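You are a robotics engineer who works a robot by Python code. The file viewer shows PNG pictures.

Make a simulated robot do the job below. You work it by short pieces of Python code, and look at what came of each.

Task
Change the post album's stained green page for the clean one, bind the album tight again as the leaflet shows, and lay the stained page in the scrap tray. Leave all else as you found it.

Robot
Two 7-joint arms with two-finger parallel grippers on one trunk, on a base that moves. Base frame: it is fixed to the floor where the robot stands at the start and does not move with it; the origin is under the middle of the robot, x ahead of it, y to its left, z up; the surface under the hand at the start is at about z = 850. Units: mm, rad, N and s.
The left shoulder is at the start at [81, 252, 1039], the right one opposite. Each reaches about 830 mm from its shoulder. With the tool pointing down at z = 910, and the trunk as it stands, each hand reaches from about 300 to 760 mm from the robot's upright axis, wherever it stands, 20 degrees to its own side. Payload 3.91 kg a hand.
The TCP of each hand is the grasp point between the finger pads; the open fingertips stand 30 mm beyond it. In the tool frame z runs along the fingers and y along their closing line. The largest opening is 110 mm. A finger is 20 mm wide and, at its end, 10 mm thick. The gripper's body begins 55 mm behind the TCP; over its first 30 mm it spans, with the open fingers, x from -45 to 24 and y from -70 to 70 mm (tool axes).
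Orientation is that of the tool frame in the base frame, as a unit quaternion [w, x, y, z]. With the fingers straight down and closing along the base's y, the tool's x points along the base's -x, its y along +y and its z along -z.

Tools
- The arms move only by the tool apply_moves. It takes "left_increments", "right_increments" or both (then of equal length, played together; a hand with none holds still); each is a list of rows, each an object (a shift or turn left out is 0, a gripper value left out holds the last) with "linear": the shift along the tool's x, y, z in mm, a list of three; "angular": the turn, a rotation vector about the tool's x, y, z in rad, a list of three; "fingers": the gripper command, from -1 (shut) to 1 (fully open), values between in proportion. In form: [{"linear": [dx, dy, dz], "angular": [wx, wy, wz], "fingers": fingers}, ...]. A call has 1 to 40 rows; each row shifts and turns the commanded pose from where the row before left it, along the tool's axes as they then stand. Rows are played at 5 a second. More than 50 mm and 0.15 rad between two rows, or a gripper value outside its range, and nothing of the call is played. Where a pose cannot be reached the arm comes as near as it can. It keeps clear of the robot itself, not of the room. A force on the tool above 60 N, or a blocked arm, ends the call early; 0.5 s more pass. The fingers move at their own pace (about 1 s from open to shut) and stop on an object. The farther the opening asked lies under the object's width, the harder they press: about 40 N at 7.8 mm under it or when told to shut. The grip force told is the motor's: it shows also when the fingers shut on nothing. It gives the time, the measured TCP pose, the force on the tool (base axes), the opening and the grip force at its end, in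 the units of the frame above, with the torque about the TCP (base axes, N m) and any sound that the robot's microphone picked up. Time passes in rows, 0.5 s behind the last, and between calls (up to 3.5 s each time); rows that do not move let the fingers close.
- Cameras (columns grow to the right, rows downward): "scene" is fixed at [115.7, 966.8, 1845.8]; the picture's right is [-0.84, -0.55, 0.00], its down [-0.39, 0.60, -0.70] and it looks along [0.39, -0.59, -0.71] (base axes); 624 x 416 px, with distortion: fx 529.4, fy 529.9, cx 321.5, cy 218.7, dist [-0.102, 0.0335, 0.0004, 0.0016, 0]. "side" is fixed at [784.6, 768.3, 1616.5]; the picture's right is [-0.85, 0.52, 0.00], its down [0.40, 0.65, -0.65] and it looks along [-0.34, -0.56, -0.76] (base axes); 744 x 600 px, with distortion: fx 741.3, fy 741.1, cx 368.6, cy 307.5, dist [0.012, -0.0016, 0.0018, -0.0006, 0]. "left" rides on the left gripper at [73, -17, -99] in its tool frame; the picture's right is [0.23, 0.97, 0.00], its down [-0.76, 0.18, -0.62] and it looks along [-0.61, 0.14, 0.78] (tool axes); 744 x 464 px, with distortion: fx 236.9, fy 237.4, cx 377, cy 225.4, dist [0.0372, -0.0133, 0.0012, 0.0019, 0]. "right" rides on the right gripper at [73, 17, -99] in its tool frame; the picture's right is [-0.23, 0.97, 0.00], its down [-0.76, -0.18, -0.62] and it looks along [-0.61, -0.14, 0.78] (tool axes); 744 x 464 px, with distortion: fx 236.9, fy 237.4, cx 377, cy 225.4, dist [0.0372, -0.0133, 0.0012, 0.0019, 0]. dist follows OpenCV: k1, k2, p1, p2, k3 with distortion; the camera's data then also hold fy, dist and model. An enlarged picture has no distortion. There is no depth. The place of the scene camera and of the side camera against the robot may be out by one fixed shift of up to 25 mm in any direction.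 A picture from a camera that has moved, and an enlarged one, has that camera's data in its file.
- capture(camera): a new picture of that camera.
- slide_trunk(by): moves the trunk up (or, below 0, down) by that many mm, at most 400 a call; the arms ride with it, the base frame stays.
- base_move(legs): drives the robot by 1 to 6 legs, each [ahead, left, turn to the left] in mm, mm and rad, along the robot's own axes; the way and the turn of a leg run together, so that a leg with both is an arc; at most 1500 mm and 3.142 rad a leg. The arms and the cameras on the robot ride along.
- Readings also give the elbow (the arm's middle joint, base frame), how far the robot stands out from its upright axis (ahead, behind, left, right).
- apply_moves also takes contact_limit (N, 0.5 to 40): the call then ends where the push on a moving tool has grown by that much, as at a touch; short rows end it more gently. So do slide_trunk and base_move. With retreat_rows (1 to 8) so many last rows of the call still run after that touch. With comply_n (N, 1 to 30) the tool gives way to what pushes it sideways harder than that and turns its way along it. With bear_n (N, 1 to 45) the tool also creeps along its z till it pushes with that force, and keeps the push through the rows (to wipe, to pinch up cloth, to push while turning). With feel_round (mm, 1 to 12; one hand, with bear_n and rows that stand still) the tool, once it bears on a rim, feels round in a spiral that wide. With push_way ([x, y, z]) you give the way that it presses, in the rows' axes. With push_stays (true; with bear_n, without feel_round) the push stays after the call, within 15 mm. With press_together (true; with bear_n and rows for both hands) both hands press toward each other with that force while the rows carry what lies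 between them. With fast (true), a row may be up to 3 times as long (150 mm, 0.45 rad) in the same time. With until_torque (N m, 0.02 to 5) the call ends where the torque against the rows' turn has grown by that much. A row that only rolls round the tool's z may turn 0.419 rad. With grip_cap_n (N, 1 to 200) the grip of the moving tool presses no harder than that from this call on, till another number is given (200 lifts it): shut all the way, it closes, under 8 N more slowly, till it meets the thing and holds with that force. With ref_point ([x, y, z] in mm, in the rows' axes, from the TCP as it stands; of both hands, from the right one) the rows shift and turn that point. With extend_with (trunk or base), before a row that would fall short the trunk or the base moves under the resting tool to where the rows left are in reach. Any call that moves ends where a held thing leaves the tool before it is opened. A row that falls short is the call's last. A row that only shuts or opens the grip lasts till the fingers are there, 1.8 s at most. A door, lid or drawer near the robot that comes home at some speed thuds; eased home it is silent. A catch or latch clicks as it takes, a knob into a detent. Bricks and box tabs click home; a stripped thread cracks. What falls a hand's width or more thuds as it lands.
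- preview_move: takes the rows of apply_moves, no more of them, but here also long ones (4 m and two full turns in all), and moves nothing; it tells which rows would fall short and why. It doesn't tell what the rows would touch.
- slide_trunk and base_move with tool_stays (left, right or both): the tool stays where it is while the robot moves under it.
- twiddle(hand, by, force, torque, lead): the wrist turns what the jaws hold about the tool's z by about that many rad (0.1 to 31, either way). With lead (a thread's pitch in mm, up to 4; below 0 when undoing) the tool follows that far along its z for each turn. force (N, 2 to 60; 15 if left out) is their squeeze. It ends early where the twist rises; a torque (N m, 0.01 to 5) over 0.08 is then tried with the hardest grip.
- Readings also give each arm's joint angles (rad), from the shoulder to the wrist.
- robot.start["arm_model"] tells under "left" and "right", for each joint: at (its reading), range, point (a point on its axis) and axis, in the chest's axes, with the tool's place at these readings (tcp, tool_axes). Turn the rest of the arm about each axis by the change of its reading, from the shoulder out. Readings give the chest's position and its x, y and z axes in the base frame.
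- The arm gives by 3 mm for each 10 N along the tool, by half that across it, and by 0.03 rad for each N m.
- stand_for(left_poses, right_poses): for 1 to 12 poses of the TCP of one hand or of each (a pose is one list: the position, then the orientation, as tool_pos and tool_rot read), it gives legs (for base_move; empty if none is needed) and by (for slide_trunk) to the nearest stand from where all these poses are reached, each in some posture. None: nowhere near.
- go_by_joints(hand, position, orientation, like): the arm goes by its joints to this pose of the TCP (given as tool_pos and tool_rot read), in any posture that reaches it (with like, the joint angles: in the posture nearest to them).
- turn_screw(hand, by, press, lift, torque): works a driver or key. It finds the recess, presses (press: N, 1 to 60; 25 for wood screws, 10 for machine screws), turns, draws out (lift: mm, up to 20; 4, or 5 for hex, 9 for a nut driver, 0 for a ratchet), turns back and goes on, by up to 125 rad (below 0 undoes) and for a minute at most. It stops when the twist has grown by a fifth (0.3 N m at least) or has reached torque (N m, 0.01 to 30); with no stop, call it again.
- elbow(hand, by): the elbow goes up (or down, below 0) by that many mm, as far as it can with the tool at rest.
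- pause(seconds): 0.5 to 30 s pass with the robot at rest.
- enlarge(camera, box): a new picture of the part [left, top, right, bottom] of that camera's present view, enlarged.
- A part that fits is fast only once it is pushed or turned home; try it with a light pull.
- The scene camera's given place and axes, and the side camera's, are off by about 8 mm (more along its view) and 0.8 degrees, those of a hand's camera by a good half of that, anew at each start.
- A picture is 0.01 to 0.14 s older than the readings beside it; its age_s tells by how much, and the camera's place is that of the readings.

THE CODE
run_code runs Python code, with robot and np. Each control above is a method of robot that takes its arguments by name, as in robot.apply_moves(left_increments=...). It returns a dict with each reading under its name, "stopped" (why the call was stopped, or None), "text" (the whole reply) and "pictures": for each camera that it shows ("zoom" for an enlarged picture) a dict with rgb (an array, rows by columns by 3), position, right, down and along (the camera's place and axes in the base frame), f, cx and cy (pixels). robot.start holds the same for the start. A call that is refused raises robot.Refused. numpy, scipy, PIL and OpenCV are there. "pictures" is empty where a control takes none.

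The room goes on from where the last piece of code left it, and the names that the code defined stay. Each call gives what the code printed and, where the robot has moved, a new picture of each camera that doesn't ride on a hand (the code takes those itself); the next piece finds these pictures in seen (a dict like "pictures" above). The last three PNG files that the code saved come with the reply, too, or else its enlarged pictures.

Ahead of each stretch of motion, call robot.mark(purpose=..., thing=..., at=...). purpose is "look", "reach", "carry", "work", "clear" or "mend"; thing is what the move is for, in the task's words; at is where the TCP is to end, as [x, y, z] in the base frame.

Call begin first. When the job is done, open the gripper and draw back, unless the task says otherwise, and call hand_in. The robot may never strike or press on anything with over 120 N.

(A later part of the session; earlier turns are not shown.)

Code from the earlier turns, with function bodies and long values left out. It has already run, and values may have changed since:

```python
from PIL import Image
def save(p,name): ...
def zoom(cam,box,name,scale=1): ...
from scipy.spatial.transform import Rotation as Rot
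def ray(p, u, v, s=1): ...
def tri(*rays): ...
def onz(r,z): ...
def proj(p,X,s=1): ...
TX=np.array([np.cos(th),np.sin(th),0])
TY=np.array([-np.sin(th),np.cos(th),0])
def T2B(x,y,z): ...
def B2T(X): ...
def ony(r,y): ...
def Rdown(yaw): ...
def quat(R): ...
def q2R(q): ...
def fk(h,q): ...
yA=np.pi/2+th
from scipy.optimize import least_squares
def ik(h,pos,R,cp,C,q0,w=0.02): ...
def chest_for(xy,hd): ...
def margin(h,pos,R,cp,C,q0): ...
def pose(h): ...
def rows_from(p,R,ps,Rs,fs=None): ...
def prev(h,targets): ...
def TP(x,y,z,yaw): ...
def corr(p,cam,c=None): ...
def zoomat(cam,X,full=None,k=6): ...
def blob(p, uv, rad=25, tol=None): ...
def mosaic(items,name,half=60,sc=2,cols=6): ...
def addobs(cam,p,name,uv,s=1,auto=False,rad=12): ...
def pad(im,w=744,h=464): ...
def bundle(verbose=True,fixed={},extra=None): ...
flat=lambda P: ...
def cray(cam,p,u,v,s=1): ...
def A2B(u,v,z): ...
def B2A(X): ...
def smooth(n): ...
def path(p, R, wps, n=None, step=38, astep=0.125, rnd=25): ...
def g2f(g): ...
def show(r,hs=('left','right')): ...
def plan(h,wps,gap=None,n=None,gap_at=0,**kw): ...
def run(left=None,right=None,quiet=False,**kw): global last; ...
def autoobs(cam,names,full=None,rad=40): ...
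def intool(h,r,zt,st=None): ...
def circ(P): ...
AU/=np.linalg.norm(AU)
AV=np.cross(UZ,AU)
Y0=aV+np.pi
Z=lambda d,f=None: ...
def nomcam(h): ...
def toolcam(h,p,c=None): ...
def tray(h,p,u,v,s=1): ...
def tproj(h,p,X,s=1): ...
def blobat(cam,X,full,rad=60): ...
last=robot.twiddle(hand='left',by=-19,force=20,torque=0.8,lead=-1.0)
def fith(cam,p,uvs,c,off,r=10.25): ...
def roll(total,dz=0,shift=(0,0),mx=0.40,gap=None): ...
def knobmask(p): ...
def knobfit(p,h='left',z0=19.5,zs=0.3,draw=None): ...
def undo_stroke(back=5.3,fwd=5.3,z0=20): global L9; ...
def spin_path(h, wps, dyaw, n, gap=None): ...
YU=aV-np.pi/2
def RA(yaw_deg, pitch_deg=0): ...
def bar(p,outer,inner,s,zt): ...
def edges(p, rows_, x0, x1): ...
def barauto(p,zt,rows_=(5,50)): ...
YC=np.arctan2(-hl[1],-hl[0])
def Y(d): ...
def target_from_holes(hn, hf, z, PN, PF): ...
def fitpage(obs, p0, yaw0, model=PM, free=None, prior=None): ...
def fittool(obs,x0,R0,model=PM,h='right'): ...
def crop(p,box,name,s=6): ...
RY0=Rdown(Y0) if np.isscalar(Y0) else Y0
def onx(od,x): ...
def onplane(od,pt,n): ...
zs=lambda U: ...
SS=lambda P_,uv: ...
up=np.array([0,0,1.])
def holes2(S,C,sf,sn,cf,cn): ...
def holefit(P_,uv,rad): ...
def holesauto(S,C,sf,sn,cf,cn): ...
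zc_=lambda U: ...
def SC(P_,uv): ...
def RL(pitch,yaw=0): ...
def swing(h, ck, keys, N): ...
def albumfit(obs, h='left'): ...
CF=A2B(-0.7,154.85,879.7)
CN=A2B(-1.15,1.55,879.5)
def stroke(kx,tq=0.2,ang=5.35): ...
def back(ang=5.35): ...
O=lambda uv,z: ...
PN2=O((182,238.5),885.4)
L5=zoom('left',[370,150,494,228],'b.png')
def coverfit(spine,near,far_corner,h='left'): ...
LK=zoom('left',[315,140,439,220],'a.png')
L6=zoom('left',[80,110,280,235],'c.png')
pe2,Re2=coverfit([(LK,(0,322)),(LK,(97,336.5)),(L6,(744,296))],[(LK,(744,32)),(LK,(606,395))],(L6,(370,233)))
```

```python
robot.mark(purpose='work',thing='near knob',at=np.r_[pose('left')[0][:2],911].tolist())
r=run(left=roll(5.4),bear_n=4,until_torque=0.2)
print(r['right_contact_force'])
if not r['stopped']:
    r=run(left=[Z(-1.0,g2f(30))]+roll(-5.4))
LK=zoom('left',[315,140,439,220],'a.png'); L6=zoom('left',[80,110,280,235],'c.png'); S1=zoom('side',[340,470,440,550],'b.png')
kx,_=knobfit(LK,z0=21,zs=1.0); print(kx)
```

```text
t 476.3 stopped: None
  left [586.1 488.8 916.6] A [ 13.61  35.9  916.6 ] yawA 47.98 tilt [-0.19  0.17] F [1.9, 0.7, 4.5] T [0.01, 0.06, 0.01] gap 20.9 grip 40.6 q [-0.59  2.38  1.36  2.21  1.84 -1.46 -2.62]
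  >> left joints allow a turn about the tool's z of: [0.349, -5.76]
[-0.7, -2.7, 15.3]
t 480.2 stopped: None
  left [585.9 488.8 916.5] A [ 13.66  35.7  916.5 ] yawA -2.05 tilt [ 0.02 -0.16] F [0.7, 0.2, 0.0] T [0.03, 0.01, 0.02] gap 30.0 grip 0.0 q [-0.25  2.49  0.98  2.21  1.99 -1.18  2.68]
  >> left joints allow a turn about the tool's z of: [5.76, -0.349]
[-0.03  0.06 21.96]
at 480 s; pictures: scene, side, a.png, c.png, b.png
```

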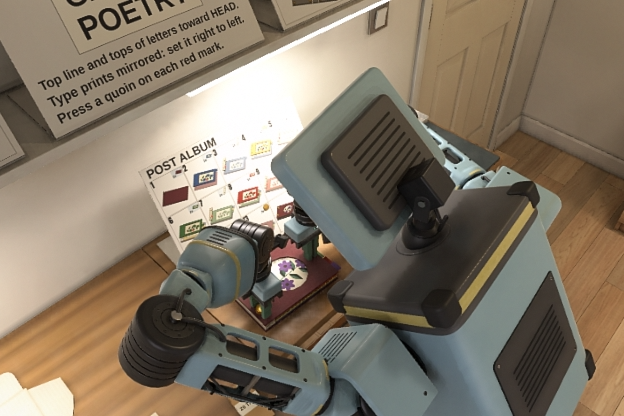

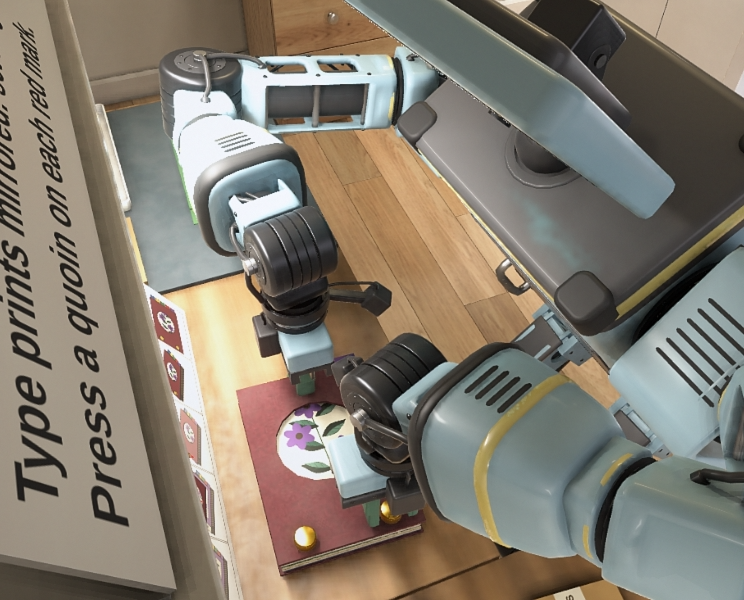

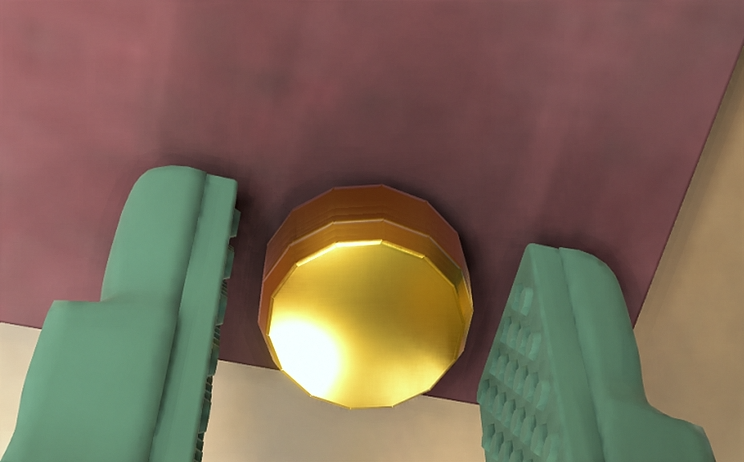

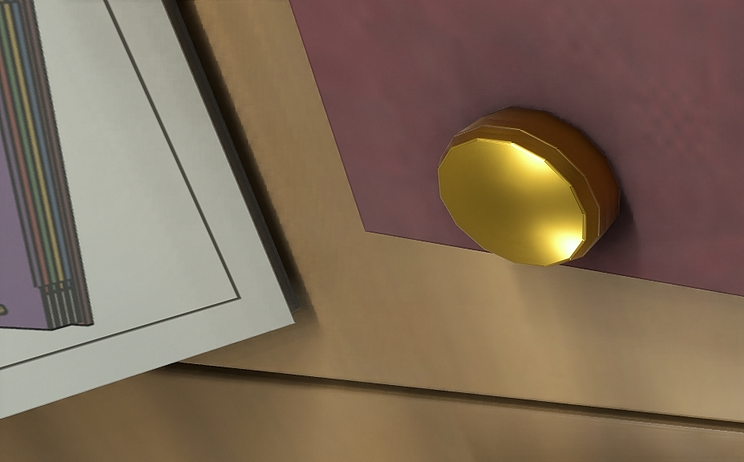

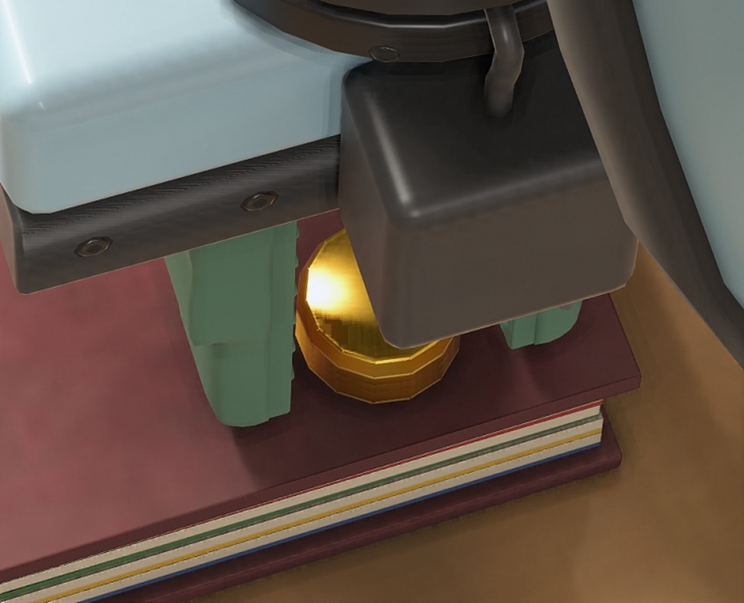

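```python
def back(ang=5.4):
    r=run(left=[{'fingers':g2f(30)}]+roll(-ang),quiet=True)
    LK=zoom('left',[315,140,439,220],'a.png')
    kx,e=knobfit(LK,z0=20.8,zs=1.0); print('knob',kx,round(e,2),'q7',r['left_joint angles'][6]); return kx
for i in range(3):
    kx[2]-=0.3
    r=stroke(kx,tq=0.12,ang=5.4)
    if r['stopped']: break
    kx=back()
    if np.abs(kx[:2]).max()>2.5 or abs(kx[2]-21)>2.5: break
S1=zoom('side',[340,470,440,550],'b.png')
```

```text
t 484.6 stopped: None
  left [586.5 489.2 915.1] A [ 13.13  36.2  915.1 ] yawA 48.23 tilt [-0.31 -0.28] F [-0.9, -1.0, 3.5] T [-0.03, 0.02, 0.03] gap 21.0 grip 40.4 q [-0.69  2.37  1.46  2.21  1.8  -1.53 -2.6 ]
  >> left joints allow a turn about the tool's z of: [0.349, -5.76]
right F [-0.7, 1.4, 16.1] left Tz [-0.03, 0.02, 0.03]
knob [-0.71  0.21 20.57] 0.81 q7 2.71
t 493.2 stopped: None
  left [587.  488.3 912.7] A [ 13.9   36.89 912.7 ] yawA 47.98 tilt [-0.06 -0.22] F [-0.1, -2.6, 1.7] T [0.0, -0.01, 0.03] gap 21.4 grip 39.8 q [-0.72  2.37  1.49  2.21  1.79 -1.55 -2.6 ]
  >> left joints allow a turn about the tool's z of: [0.349, -5.76]
right F [0.2, 2.2, 12.7] left Tz [0.0, -0.01, 0.03]
knob [ 0.58 -0.57 20.86] 0.87 q7 2.712
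t 501.3 stopped: None
  left [586.  489.1 912.2] A [ 13.34  35.74 912.2 ] yawA 48.13 tilt [-0.06 -0.22] F [-1.1, -1.9, 1.7] T [-0.06, 0.01, 0.03] gap 21.7 grip 39.9 q [-0.73  2.37  1.49  2.21  1.78 -1.55 -2.59]
  >> left joints allow a turn about the tool's z of: [0.349, -5.76]
right F [2.0, 0.7, 14.2] left Tz [-0.06, 0.01, 0.03]
knob [ 0.    0.83 19.56] 0.95 q7 2.709
at 505 s; pictures: scene, side, a.png, b.png
```

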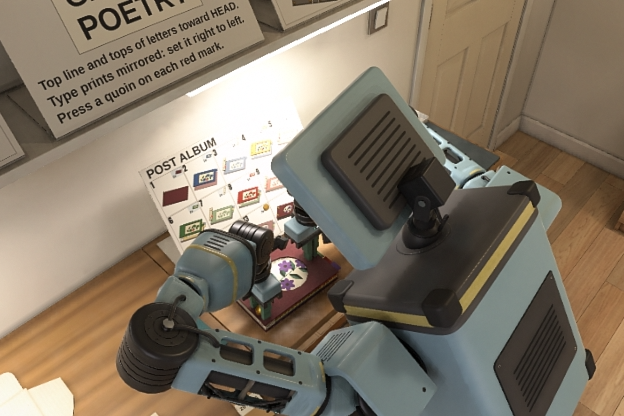

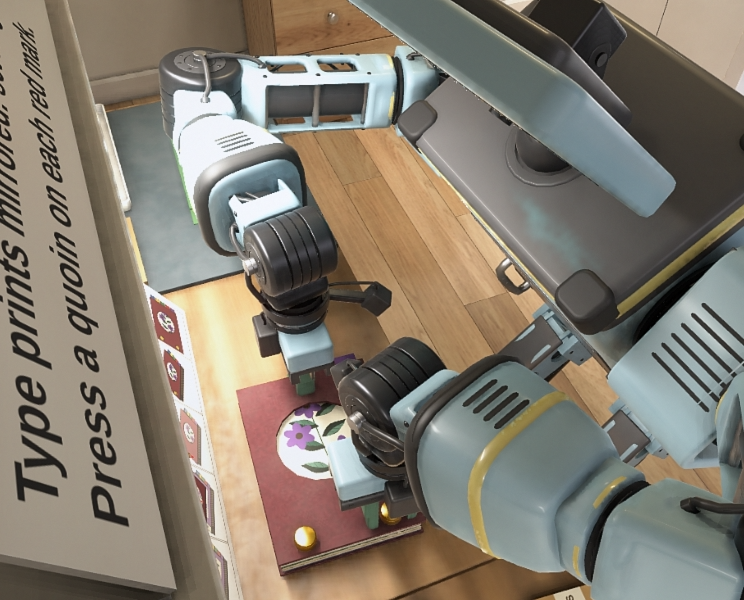

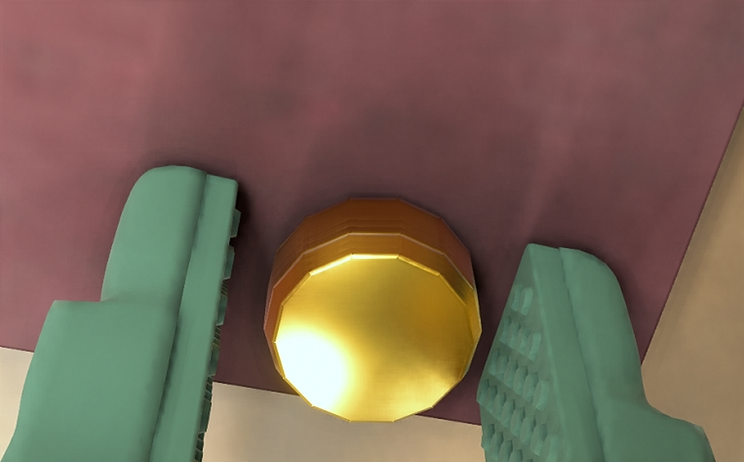

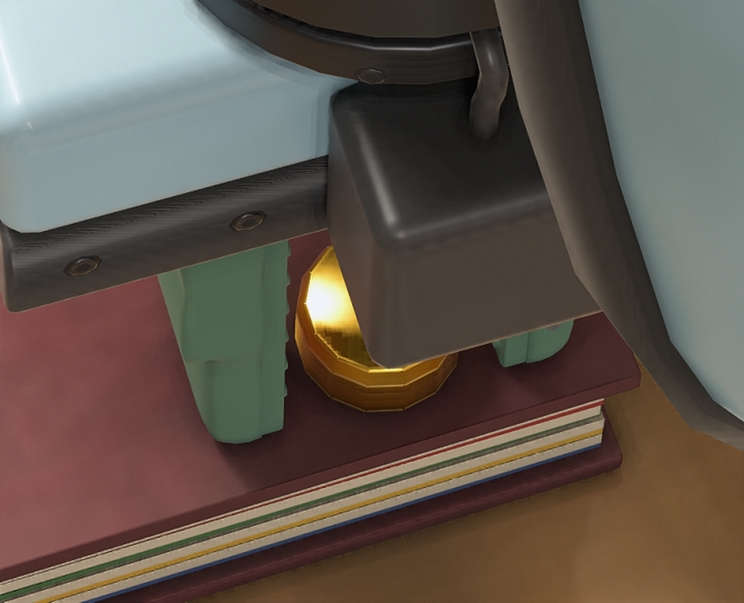

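```python
import inspect
print(pose('left'), pose('right'))
print(kx)
```

```text
(array([587.6, 488.4, 912.4]), array([[-0.26, -0.97, -0.01],
       [-0.97,  0.26, -0.  ],
       [ 0.  ,  0.01, -1.  ]])) (array([585.5, 301.1, 910.6]), array([[-0.97,  0.22,  0.  ],
       [ 0.22,  0.97, -0.  ],
       [-0.  ,  0.  , -1.  ]]))
[ 0.    0.83 19.56]
at 505 s; pictures: none, as the robot has not moved
```

```python
robot.mark(purpose='work',thing='near knob of the album',at=pose('left')[0].tolist())
run(left=[{'linear':[0,0.6,-1.0],'fingers':g2f(24.5)},{'fingers':-1}],quiet=True)
print('q7',last['left_joint angles'][6], last['left_ft_torque'])
r=run(left=roll(5.35,0.7,mx=0.25),until_torque=0.12)
print(r['text'])
```

```text
q7 2.712 [0.0, -0.03, 0.07]
t 509.5 stopped: stopped in row 16 (left hand): the torque grew by the amount asked; the commanded pose is now the measured one
  left [586.4 488.7 911.3] A [ 13.64  36.21 911.3 ] yawA 164.91 tilt [0. 0.] F [1.2, -0.7, 0.2] T [0.0, -0.01, -0.2] gap 21.6 grip 39.5 q [-0.6   2.38  1.34  2.21  1.82 -1.44 -0.58]
  >> left joints allow a turn about the tool's z of: [2.443, -3.665]
  >> stopped in row 16 (left hand): the torque grew by the amount asked; the commanded pose is now the measured one
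time: 509.5
left_tool_pos: [586.4, 488.7, 911.3]
left_tool_rot: [0.0, 0.856, 0.516, 0.0]
left_contact_force: [1.2, -0.7, 0.2]
left_ft_torque: [0.0, -0.01, -0.2]
left_finger_gap: 21.6
left_grip_force: 39.5
left_joint angles: [-0.597, 2.381, 1.34, 2.213, 1.822, -1.443, -0.576]
left_elbow: [526.6, 791.3, 1133.8]
right_tool_pos: [585.8, 301.3, 910.6]
right_tool_rot: [0.0, 0.112, 0.994, 0.001]
right_contact_force: [-1.8, 0.0, 14.5]
right_still pressing with: 14
right_ft_torque: [0.03, 0.1, -0.01]
right_finger_gap: 5.9
right_grip_force: 0.1
right_joint angles: [2.274, 0.328, -1.513, 1.939, 1.707, -1.618, 1.766]
right_elbow: [548.2, -3.5, 1080.9]
left joints allow a turn about the tool's z of: [2.443, -3.665]
trunk travel left (down, up): [-302.0, 212.0]
robot x, y, heading: [171.0, 355.4, -0.076]
stands out: [481.0, 316.0, 530.0, 386.0]
chest position: [234.1, 351.1, 1051.6]
chest axes: [[0.8317, -0.0637, -0.5516], [0.0763, 0.9971, 0.0], [0.55, -0.0421, 0.8341]]
stopped in row 16 (left hand): the torque grew by the amount asked; the commanded pose is now the measured one
at 510 s; pictures: scene, side
```

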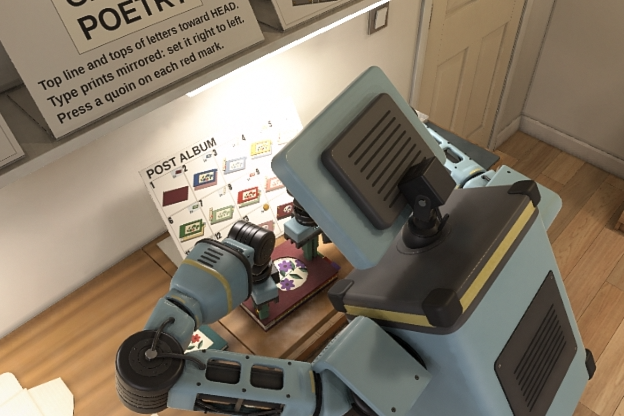

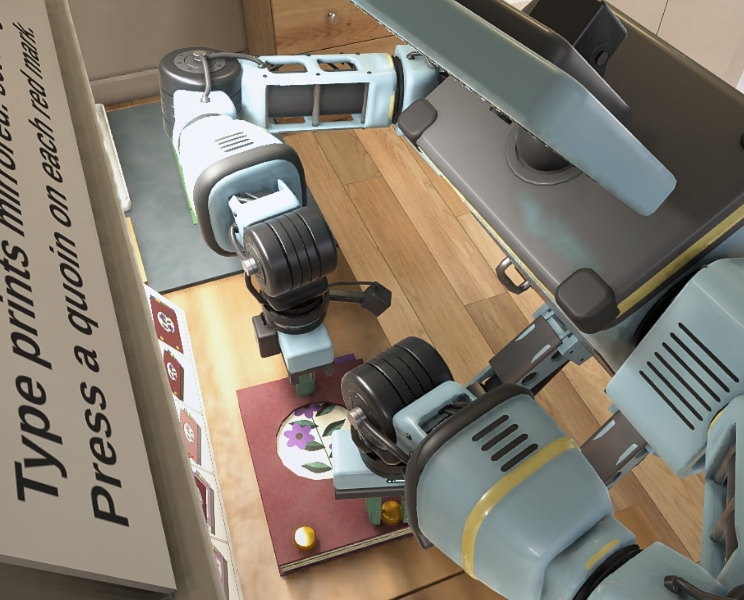

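```python
r=run(left=[{'angular':[0,0,0.07]}]*7+[{}]*2,until_torque=0.17)
print(r['right_contact_force'], r['left_ft_torque'], [l for l in r['text'].split('\n') if 'sound' in l.lower() or 'heard' in l.lower()])
zoom('side',[220,340,440,590],'a.png')
```

```text
t 510.4 stopped: stopped in row 3 (left hand): the torque grew by the amount asked; the commanded pose is now the measured one
  left [586.2 488.9 911.1] A [ 13.49  35.97 911.1 ] yawA 161.67 tilt [-0.32  0.02] F [0.3, 1.7, 0.0] T [0.04, -0.03, -0.2] gap 21.6 grip 39.8 q [-0.6   2.38  1.35  2.21  1.82 -1.45 -0.63]
  >> left joints allow a turn about the tool's z of: [2.443, -3.665]
  >> stopped in row 3 (left hand): the torque grew by the amount asked; the commanded pose is now the measured one
[-1.6, -0.8, 14.9] [0.04, -0.03, -0.2] []
at 510 s; pictures: scene, side, a.png
```

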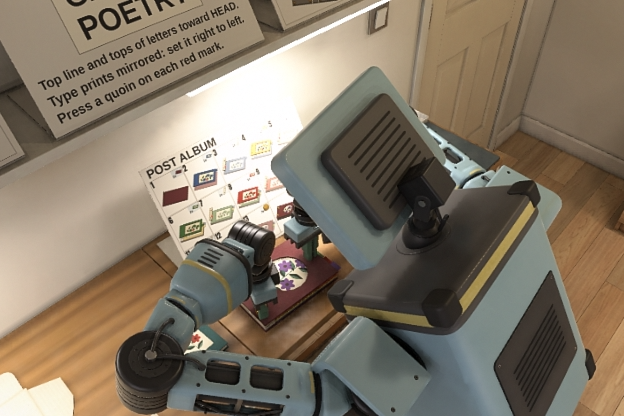

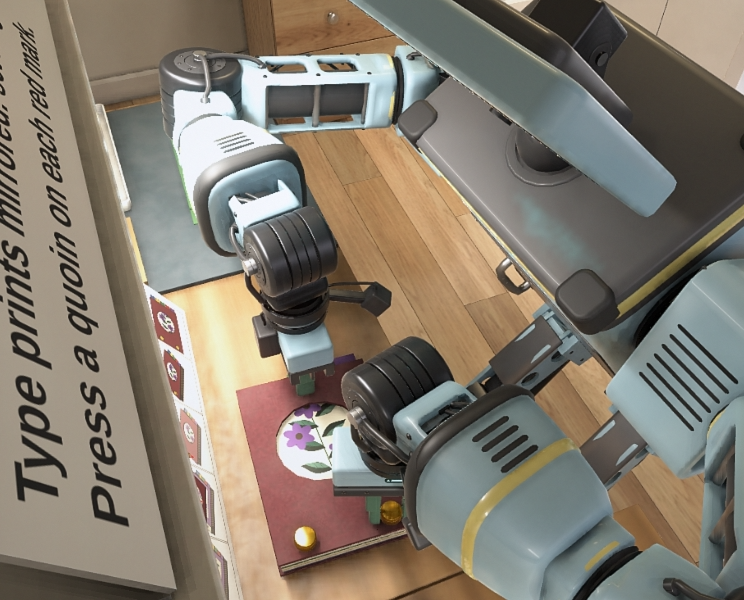

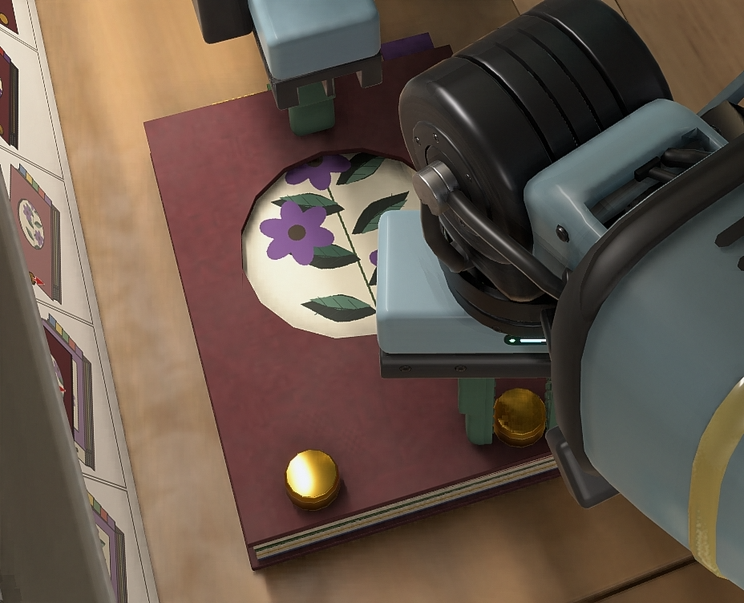

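```python
r=run(left=[{'angular':[0,0,0.07]}]*7+[{}]*2,until_torque=0.31)
print(r['right_contact_force'], r['left_ft_torque'], r['text'][-300:])
```

```text
t 513.5 stopped: None
  left [585.2 489.  911.1] A [ 13.62  34.98 911.1 ] yawA 134.18 tilt [-0.26  0.25] F [1.8, -0.1, 0.5] T [0.04, 0.01, 0.16] gap 21.0 grip 40.0 q [-0.61  2.38  1.38  2.22  1.81 -1.47 -1.1 ]
  >> left joints allow a turn about the tool's z of: [1.92, -4.189]
[1.2, -1.2, 15.7] [0.04, 0.01, 0.16] n about the tool's z of: [1.92, -4.189]
trunk travel left (down, up): [-301.0, 213.0]
robot x, y, heading: [171.0, 355.4, -0.076]
stands out: [481.0, 316.0, 529.0, 386.0]
chest position: [235.0, 351.1, 1048.5]
chest axes: [[0.8298, -0.0634, -0.5545], [0.0762, 0.9971, 0.0], [0.5529, -0.0423, 0.8322]]
at 514 s; pictures: scene, side
```

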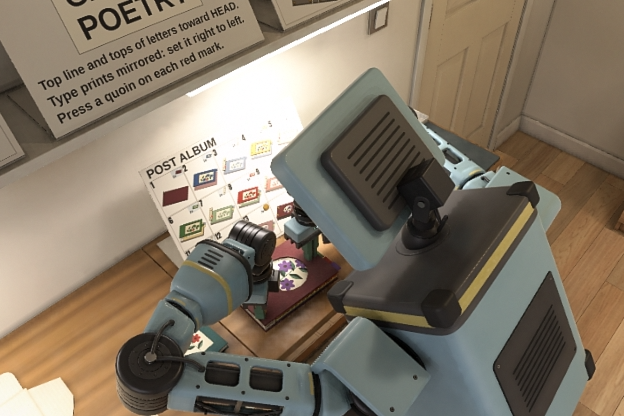

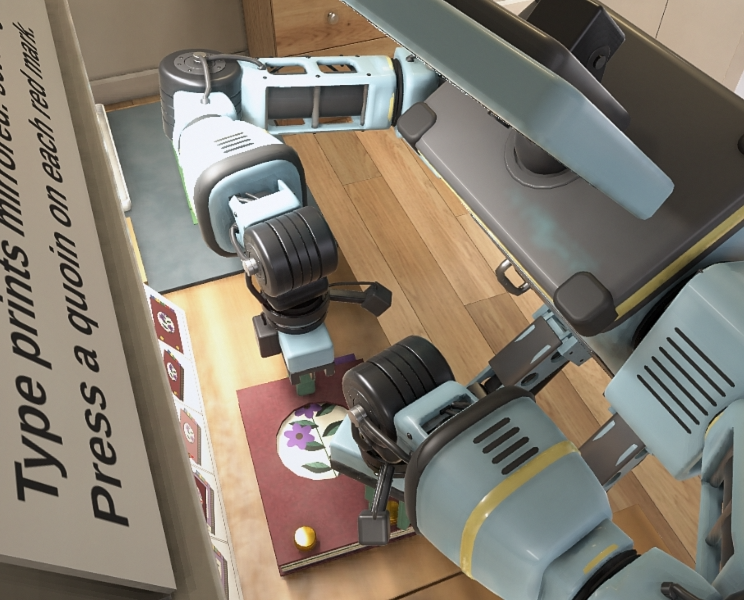

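```python
r=run(left=[{'angular':[0,0,0.07]}]*6+[{}]*2,until_torque=0.19)
print(r['right_contact_force'], r['left_ft_torque'], r['text'][-300:])
zoom('side',[220,340,440,590],'a.png')
```

```text
t 514.5 stopped: stopped in row 3 (left hand): the torque grew by the amount asked; the commanded pose is now the measured one
  left [585.4 489.4 911.1] A [ 13.18  35.08 911.1 ] yawA 129.57 tilt [0.05 0.15] F [1.1, -1.0, -0.1] T [-0.02, 0.0, -0.05] gap 21.0 grip 40.0 q [-0.61  2.37  1.37  2.22  1.82 -1.46 -1.19]
  >> left joints allow a turn about the tool's z of: [1.745, -4.363]
  >> stopped in row 3 (left hand): the torque grew by the amount asked; the commanded pose is now the measured one
[-0.1, 0.4, 14.3] [-0.02, 0.0, -0.05] 1.0, 355.4, -0.076]
stands out: [482.0, 316.0, 531.0, 386.0]
chest position: [235.0, 351.1, 1048.5]
chest axes: [[0.8298, -0.0634, -0.5544], [0.0762, 0.9971, 0.0], [0.5528, -0.0423, 0.8322]]
stopped in row 3 (left hand): the torque grew by the amount asked; the commanded pose is now the measured one
at 514 s; pictures: scene, side, a.png
```

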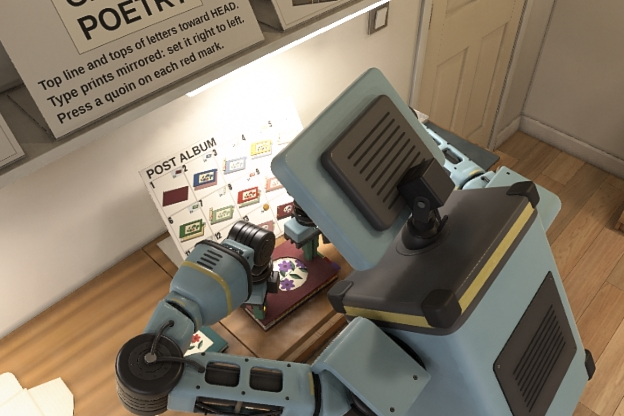

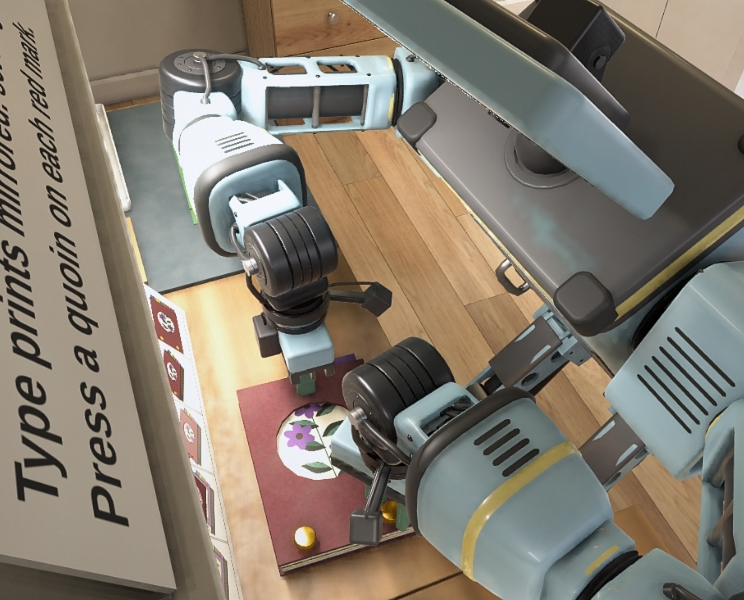

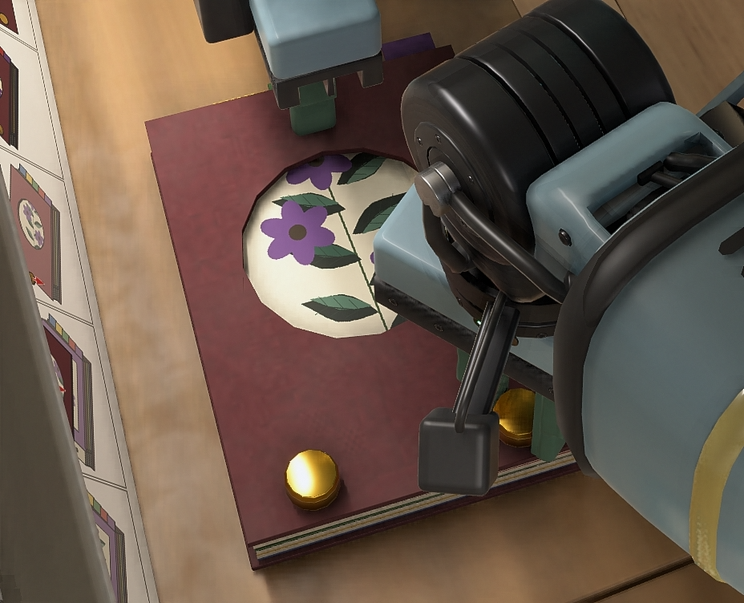

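```python
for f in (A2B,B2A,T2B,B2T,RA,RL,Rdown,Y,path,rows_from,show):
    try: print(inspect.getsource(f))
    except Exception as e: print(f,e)
for a in [(535,1),(535,149),(745,1),(745,149),(632,138),(632,12),(590,231)]:
    b=A2B(np.array([a[0],a[1],890.])) if True else None
    print(a,b.round(1),B2T(b).round(1))
try: print('yA',yA)
except Exception as e: print(e)
print(AU,AV)
zoom('side',[60,60,330,300],'a.png')
zoom('scene',[380,90,560,230],'b.png')
```

```text
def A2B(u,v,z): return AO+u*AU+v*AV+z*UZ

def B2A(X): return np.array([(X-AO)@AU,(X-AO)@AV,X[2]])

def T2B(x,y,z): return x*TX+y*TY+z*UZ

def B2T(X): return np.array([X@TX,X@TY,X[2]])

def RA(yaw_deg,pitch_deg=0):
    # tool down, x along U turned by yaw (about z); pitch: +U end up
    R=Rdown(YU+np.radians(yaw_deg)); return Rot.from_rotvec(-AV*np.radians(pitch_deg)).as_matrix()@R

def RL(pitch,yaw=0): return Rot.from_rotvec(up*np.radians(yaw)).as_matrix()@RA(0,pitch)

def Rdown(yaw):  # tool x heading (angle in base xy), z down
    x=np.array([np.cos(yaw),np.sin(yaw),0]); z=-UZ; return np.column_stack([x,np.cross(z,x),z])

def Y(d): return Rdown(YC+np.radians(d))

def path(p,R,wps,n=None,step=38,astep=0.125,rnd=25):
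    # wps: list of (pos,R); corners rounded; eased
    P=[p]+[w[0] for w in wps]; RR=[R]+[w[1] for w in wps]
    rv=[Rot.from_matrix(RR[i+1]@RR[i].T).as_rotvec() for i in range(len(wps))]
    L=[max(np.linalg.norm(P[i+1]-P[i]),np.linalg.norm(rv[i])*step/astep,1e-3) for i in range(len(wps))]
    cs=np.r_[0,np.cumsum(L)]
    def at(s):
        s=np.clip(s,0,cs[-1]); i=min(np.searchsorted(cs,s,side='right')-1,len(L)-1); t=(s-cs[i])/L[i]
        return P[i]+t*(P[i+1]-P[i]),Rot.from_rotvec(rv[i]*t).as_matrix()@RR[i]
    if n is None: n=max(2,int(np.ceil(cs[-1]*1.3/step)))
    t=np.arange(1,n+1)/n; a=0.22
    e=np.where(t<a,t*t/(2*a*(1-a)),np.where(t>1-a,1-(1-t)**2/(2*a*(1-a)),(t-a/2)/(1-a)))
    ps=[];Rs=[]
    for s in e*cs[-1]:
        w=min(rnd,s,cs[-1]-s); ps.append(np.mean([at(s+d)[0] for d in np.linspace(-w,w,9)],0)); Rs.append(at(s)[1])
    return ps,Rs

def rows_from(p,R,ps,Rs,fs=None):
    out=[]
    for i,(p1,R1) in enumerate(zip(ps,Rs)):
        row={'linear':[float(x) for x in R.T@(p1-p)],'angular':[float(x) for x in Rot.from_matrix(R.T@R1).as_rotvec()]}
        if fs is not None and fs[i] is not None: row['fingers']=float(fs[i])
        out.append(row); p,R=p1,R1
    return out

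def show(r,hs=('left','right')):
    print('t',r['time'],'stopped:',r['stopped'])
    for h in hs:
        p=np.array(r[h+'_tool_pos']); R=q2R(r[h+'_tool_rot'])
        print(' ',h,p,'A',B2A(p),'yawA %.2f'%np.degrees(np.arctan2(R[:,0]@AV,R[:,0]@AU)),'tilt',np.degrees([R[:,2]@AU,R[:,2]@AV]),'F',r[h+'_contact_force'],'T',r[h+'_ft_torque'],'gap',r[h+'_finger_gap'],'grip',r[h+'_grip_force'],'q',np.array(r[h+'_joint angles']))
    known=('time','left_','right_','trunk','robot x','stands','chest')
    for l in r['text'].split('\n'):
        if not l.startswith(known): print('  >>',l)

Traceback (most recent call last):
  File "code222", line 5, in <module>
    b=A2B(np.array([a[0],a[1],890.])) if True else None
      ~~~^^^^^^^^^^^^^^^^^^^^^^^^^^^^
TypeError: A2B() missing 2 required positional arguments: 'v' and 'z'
at 514 s; pictures: none, as the robot has not moved
```

```python
for a in [(535,1),(535,149),(745,1),(745,149),(632,138),(632,12),(590,231)]:
    b=A2B(a[0],a[1],890.)
    print(a,b.round(1),B2T(b).round(1))
try: print('yA',yA)
except Exception as e: print(e)
print(AU,AV,TX,TY,np.degrees(YU),np.degrees(YC))
zoom('side',[60,60,330,300],'a.png')
zoom('scene',[380,90,560,230],'b.png')
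robot.capture(camera='right')['pictures']['right']['rgb'].shape
Image.fromarray(robot.capture(camera='right')['pictures']['right']['rgb']).save('c.png')
```

```text
(535, 1) [437. -12. 890.] [432.6  63.3 890. ]
(535, 149) [581.4 -44.7 890. ] [580.4  55.9 890. ]
(745, 1) [ 390.7 -216.9  890. ] [ 422.1 -146.5  890. ]
(745, 149) [ 535.  -249.5  890. ] [ 570.  -153.8  890. ]
(632, 138) [ 549.2 -136.9  890. ] [564.6 -40.4 890. ]
(632, 12) [ 426.3 -109.1  890. ] [438.7 -34.1 890. ]
(590, 231) [ 649.2 -116.4  890. ] [659.6  -3.1 890. ]
yA 1.398008730847458
[-0.22 -0.98  0.  ] [ 0.98 -0.22  0.  ] [ 0.99 -0.17  0.  ] [0.17 0.99 0.  ] -102.74755218515641 -100.12851323156306
at 514 s; pictures: a.png, b.png, c.png
```

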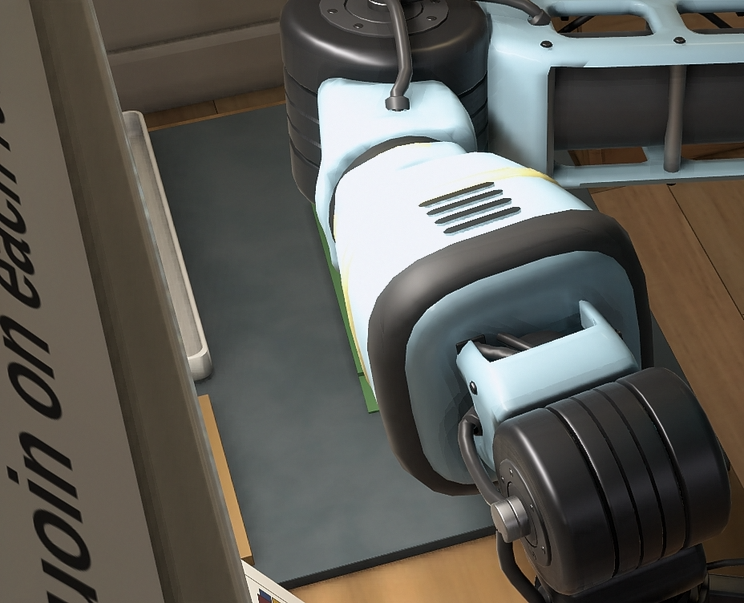

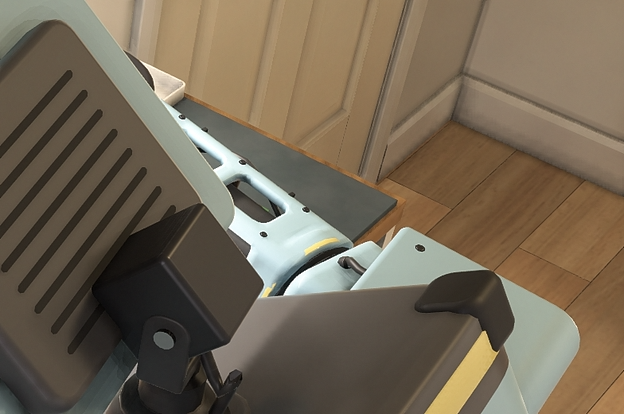

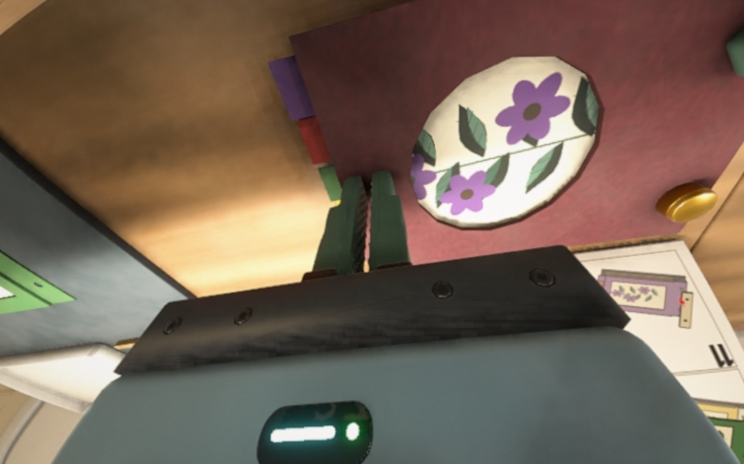

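```python
print(np.degrees(np.arctan2(Y0[:,0]@AV,Y0[:,0]@AU)), np.degrees(np.arctan2(RY0[:,0]@AV,RY0[:,0]@AU)))
YT=Rdown(np.arctan2(-TX[1],-TX[0]))
print(prev('right',[(A2B(197,77,950),Y0),(A2B(576,75,930),Y0),(A2B(576,75,888),Y0),(A2B(576,75,920),Y0),(T2B(748,-66,920),YT),(T2B(748,-66,885),YT)]))
print('----')
print(prev('right',[(A2B(197,77,950),Y0),(A2B(632,12,930),Rdown(yA)),(A2B(632,12,888),Rdown(yA)),(A2B(632,12,920),Rdown(yA)),(T2B(690,-120,920),Rdown(yA)),(T2B(690,-120,885),Rdown(yA))]))
print('----')
print(prev('left',[(pose('left')[0]+50*up,pose('left')[1]),(A2B(-184,65,990),RA(130))]))
```

```text
Traceback (most recent call last):
  File "code224", line 1, in <module>
    print(np.degrees(np.arctan2(Y0[:,0]@AV,Y0[:,0]@AU)), np.degrees(np.arctan2(RY0[:,0]@AV,RY0[:,0]@AU)))
                                ~~^^^^^
IndexError: invalid index to scalar variable.
at 514 s; pictures: none, as the robot has not moved
```

```python
print(Y0, RY0)
RS=RA(-90)
print(np.degrees(np.arctan2(RS[:,0]@AV,RS[:,0]@AU)), pose('right')[1])
YT=Rdown(np.arctan2(-TX[1],-TX[0]))
print(prev('right',[(A2B(197,77,950),RS),(A2B(576,75,930),RS),(A2B(576,75,888),RS),(A2B(576,75,920),RS),(T2B(748,-66,920),YT),(T2B(748,-66,885),YT)]))
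print('----')
print(prev('right',[(A2B(197,77,950),RS),(A2B(632,12,930),Rdown(yA)),(A2B(632,12,888),Rdown(yA)),(A2B(632,12,920),Rdown(yA)),(T2B(690,-120,920),Rdown(yA)),(T2B(690,-120,885),Rdown(yA))]))
print('----')
print(prev('left',[(pose('left')[0]+50*up,pose('left')[1]),(A2B(-184,65,990),RA(130))]))
```

```text
2.919105896389016 [[-0.98  0.22 -0.  ]
 [ 0.22  0.98 -0.  ]
 [ 0.   -0.   -1.  ]]
-89.99999999999999 [[-0.97  0.22  0.  ]
 [ 0.22  0.97  0.  ]
 [-0.    0.   -1.  ]]
every row is in reach
----
every row is in reach
----
every row is in reach
at 514 s; pictures: scene, side
```

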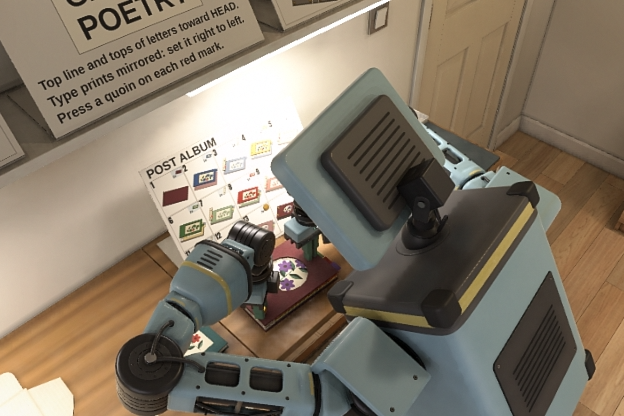

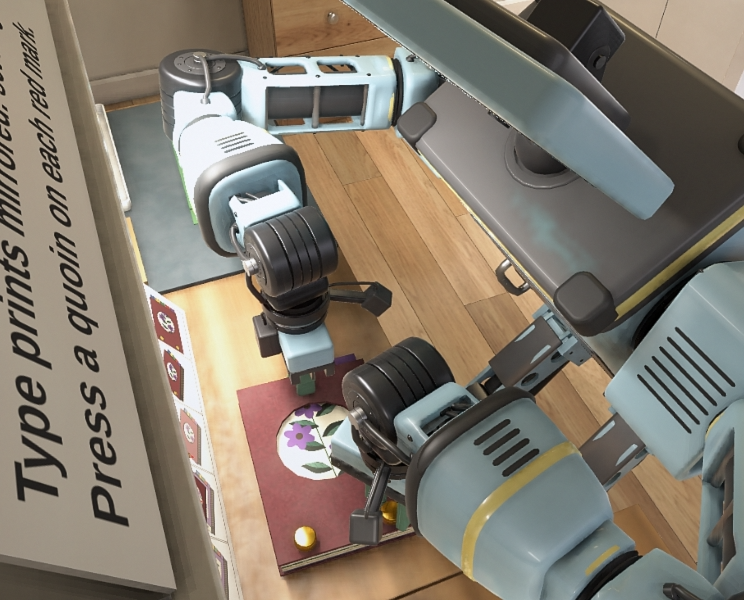

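```python
park=A2B(-150,40,1000)
robot.mark(purpose='clear',thing='near knob of the album',at=park.tolist())
run(left=[{'fingers':g2f(32)}],quiet=True)
LK=zoom('left',[315,140,439,220],'a.png')
kx,e=knobfit(LK,z0=20.8,zs=1.0); print('knob',kx,e,'top z',pose('left')[0][2]-kx[2])
pl,Rl=pose('left')
L=plan('left',[(pl+55*up,Rl),(park,Rl)],n=12)
print(max(np.linalg.norm(r_['linear']) for r_ in L))
r=run(left=L)
zoom('side',[220,340,440,590],'b.png')
```

```text
knob [ 0.12  0.29 19.79] 0.7719012296604548 top z 891.6072115848517
23.65012464542073
t 517.8 stopped: None
  left [ 625.1  648.7 1000.1] A [-150.95   38.66 1000.1 ] yawA 129.71 tilt [0.05 0.15] F [0.1, -0.6, 0.4] T [-0.03, 0.01, 0.02] gap 31.8 grip 0.0 q [-0.45  2.    1.44  2.03  1.92 -1.78 -1.69]
  >> left joints allow a turn about the tool's z of: [1.222, -4.712]
at 518 s; pictures: scene, side, a.png, b.png
```

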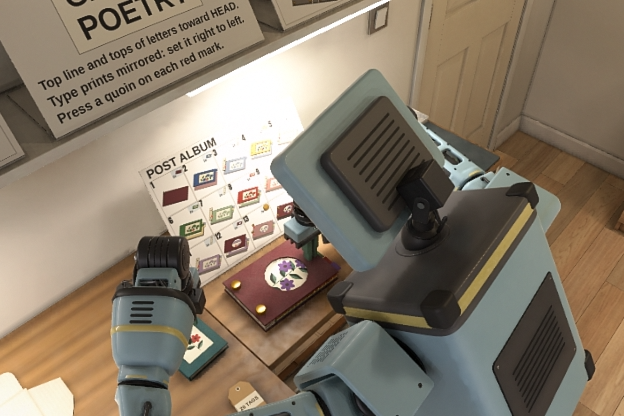

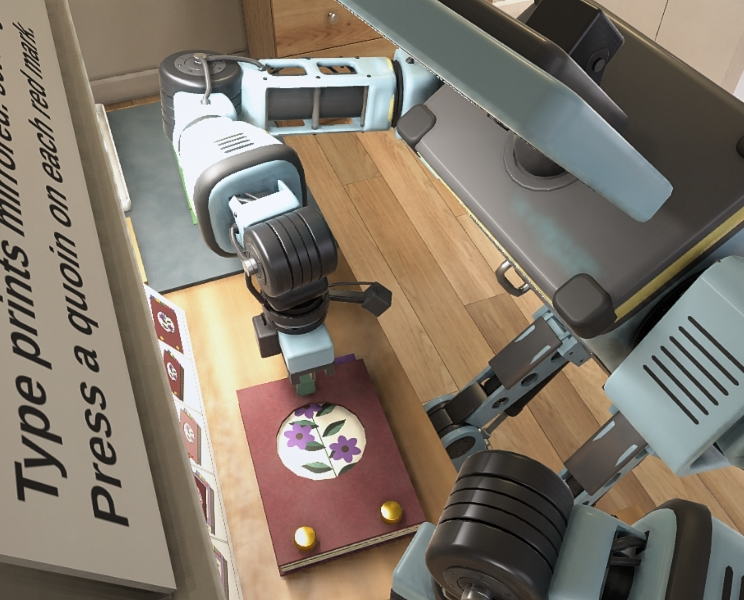

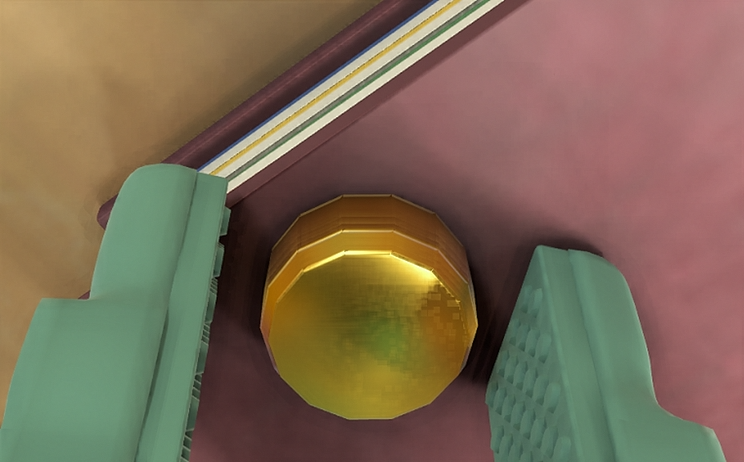

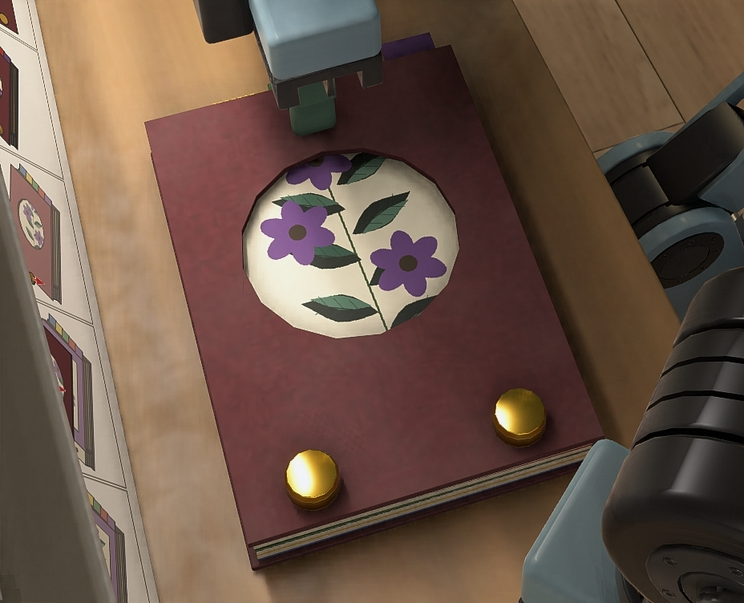

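```python
robot.mark(purpose='reach',thing='stained green page',at=A2B(576,75,888).tolist())
p,R=pose('right')
rows=plan('right',[(p+55*up,R),(A2B(540,75,955),RS)],gap=30,gap_at=3)
r=run(right=rows)
PR=robot.capture(camera='right')['pictures']['right']
Image.fromarray(PR['rgb']).resize((1488,928),Image.LANCZOS).save('a.png')
PZ=zoom('right',[0,180,330,440],'b.png')
```

```text
t 521.2 stopped: None
  right [508.6 -34.7 949.5] A [541.31  75.82 949.5 ] yawA -89.65 tilt [ 0.13 -0.1 ] F [-0.2, -0.8, 0.1] T [0.0, 0.03, 0.0] gap 30.4 grip 0.1 q [ 2.25  1.42 -1.3   2.28  1.82 -1.83  1.04]
  >> right joints allow a turn about the tool's z of: [1.92, -4.014]
at 521 s; pictures: scene, side, a.png, b.png
```

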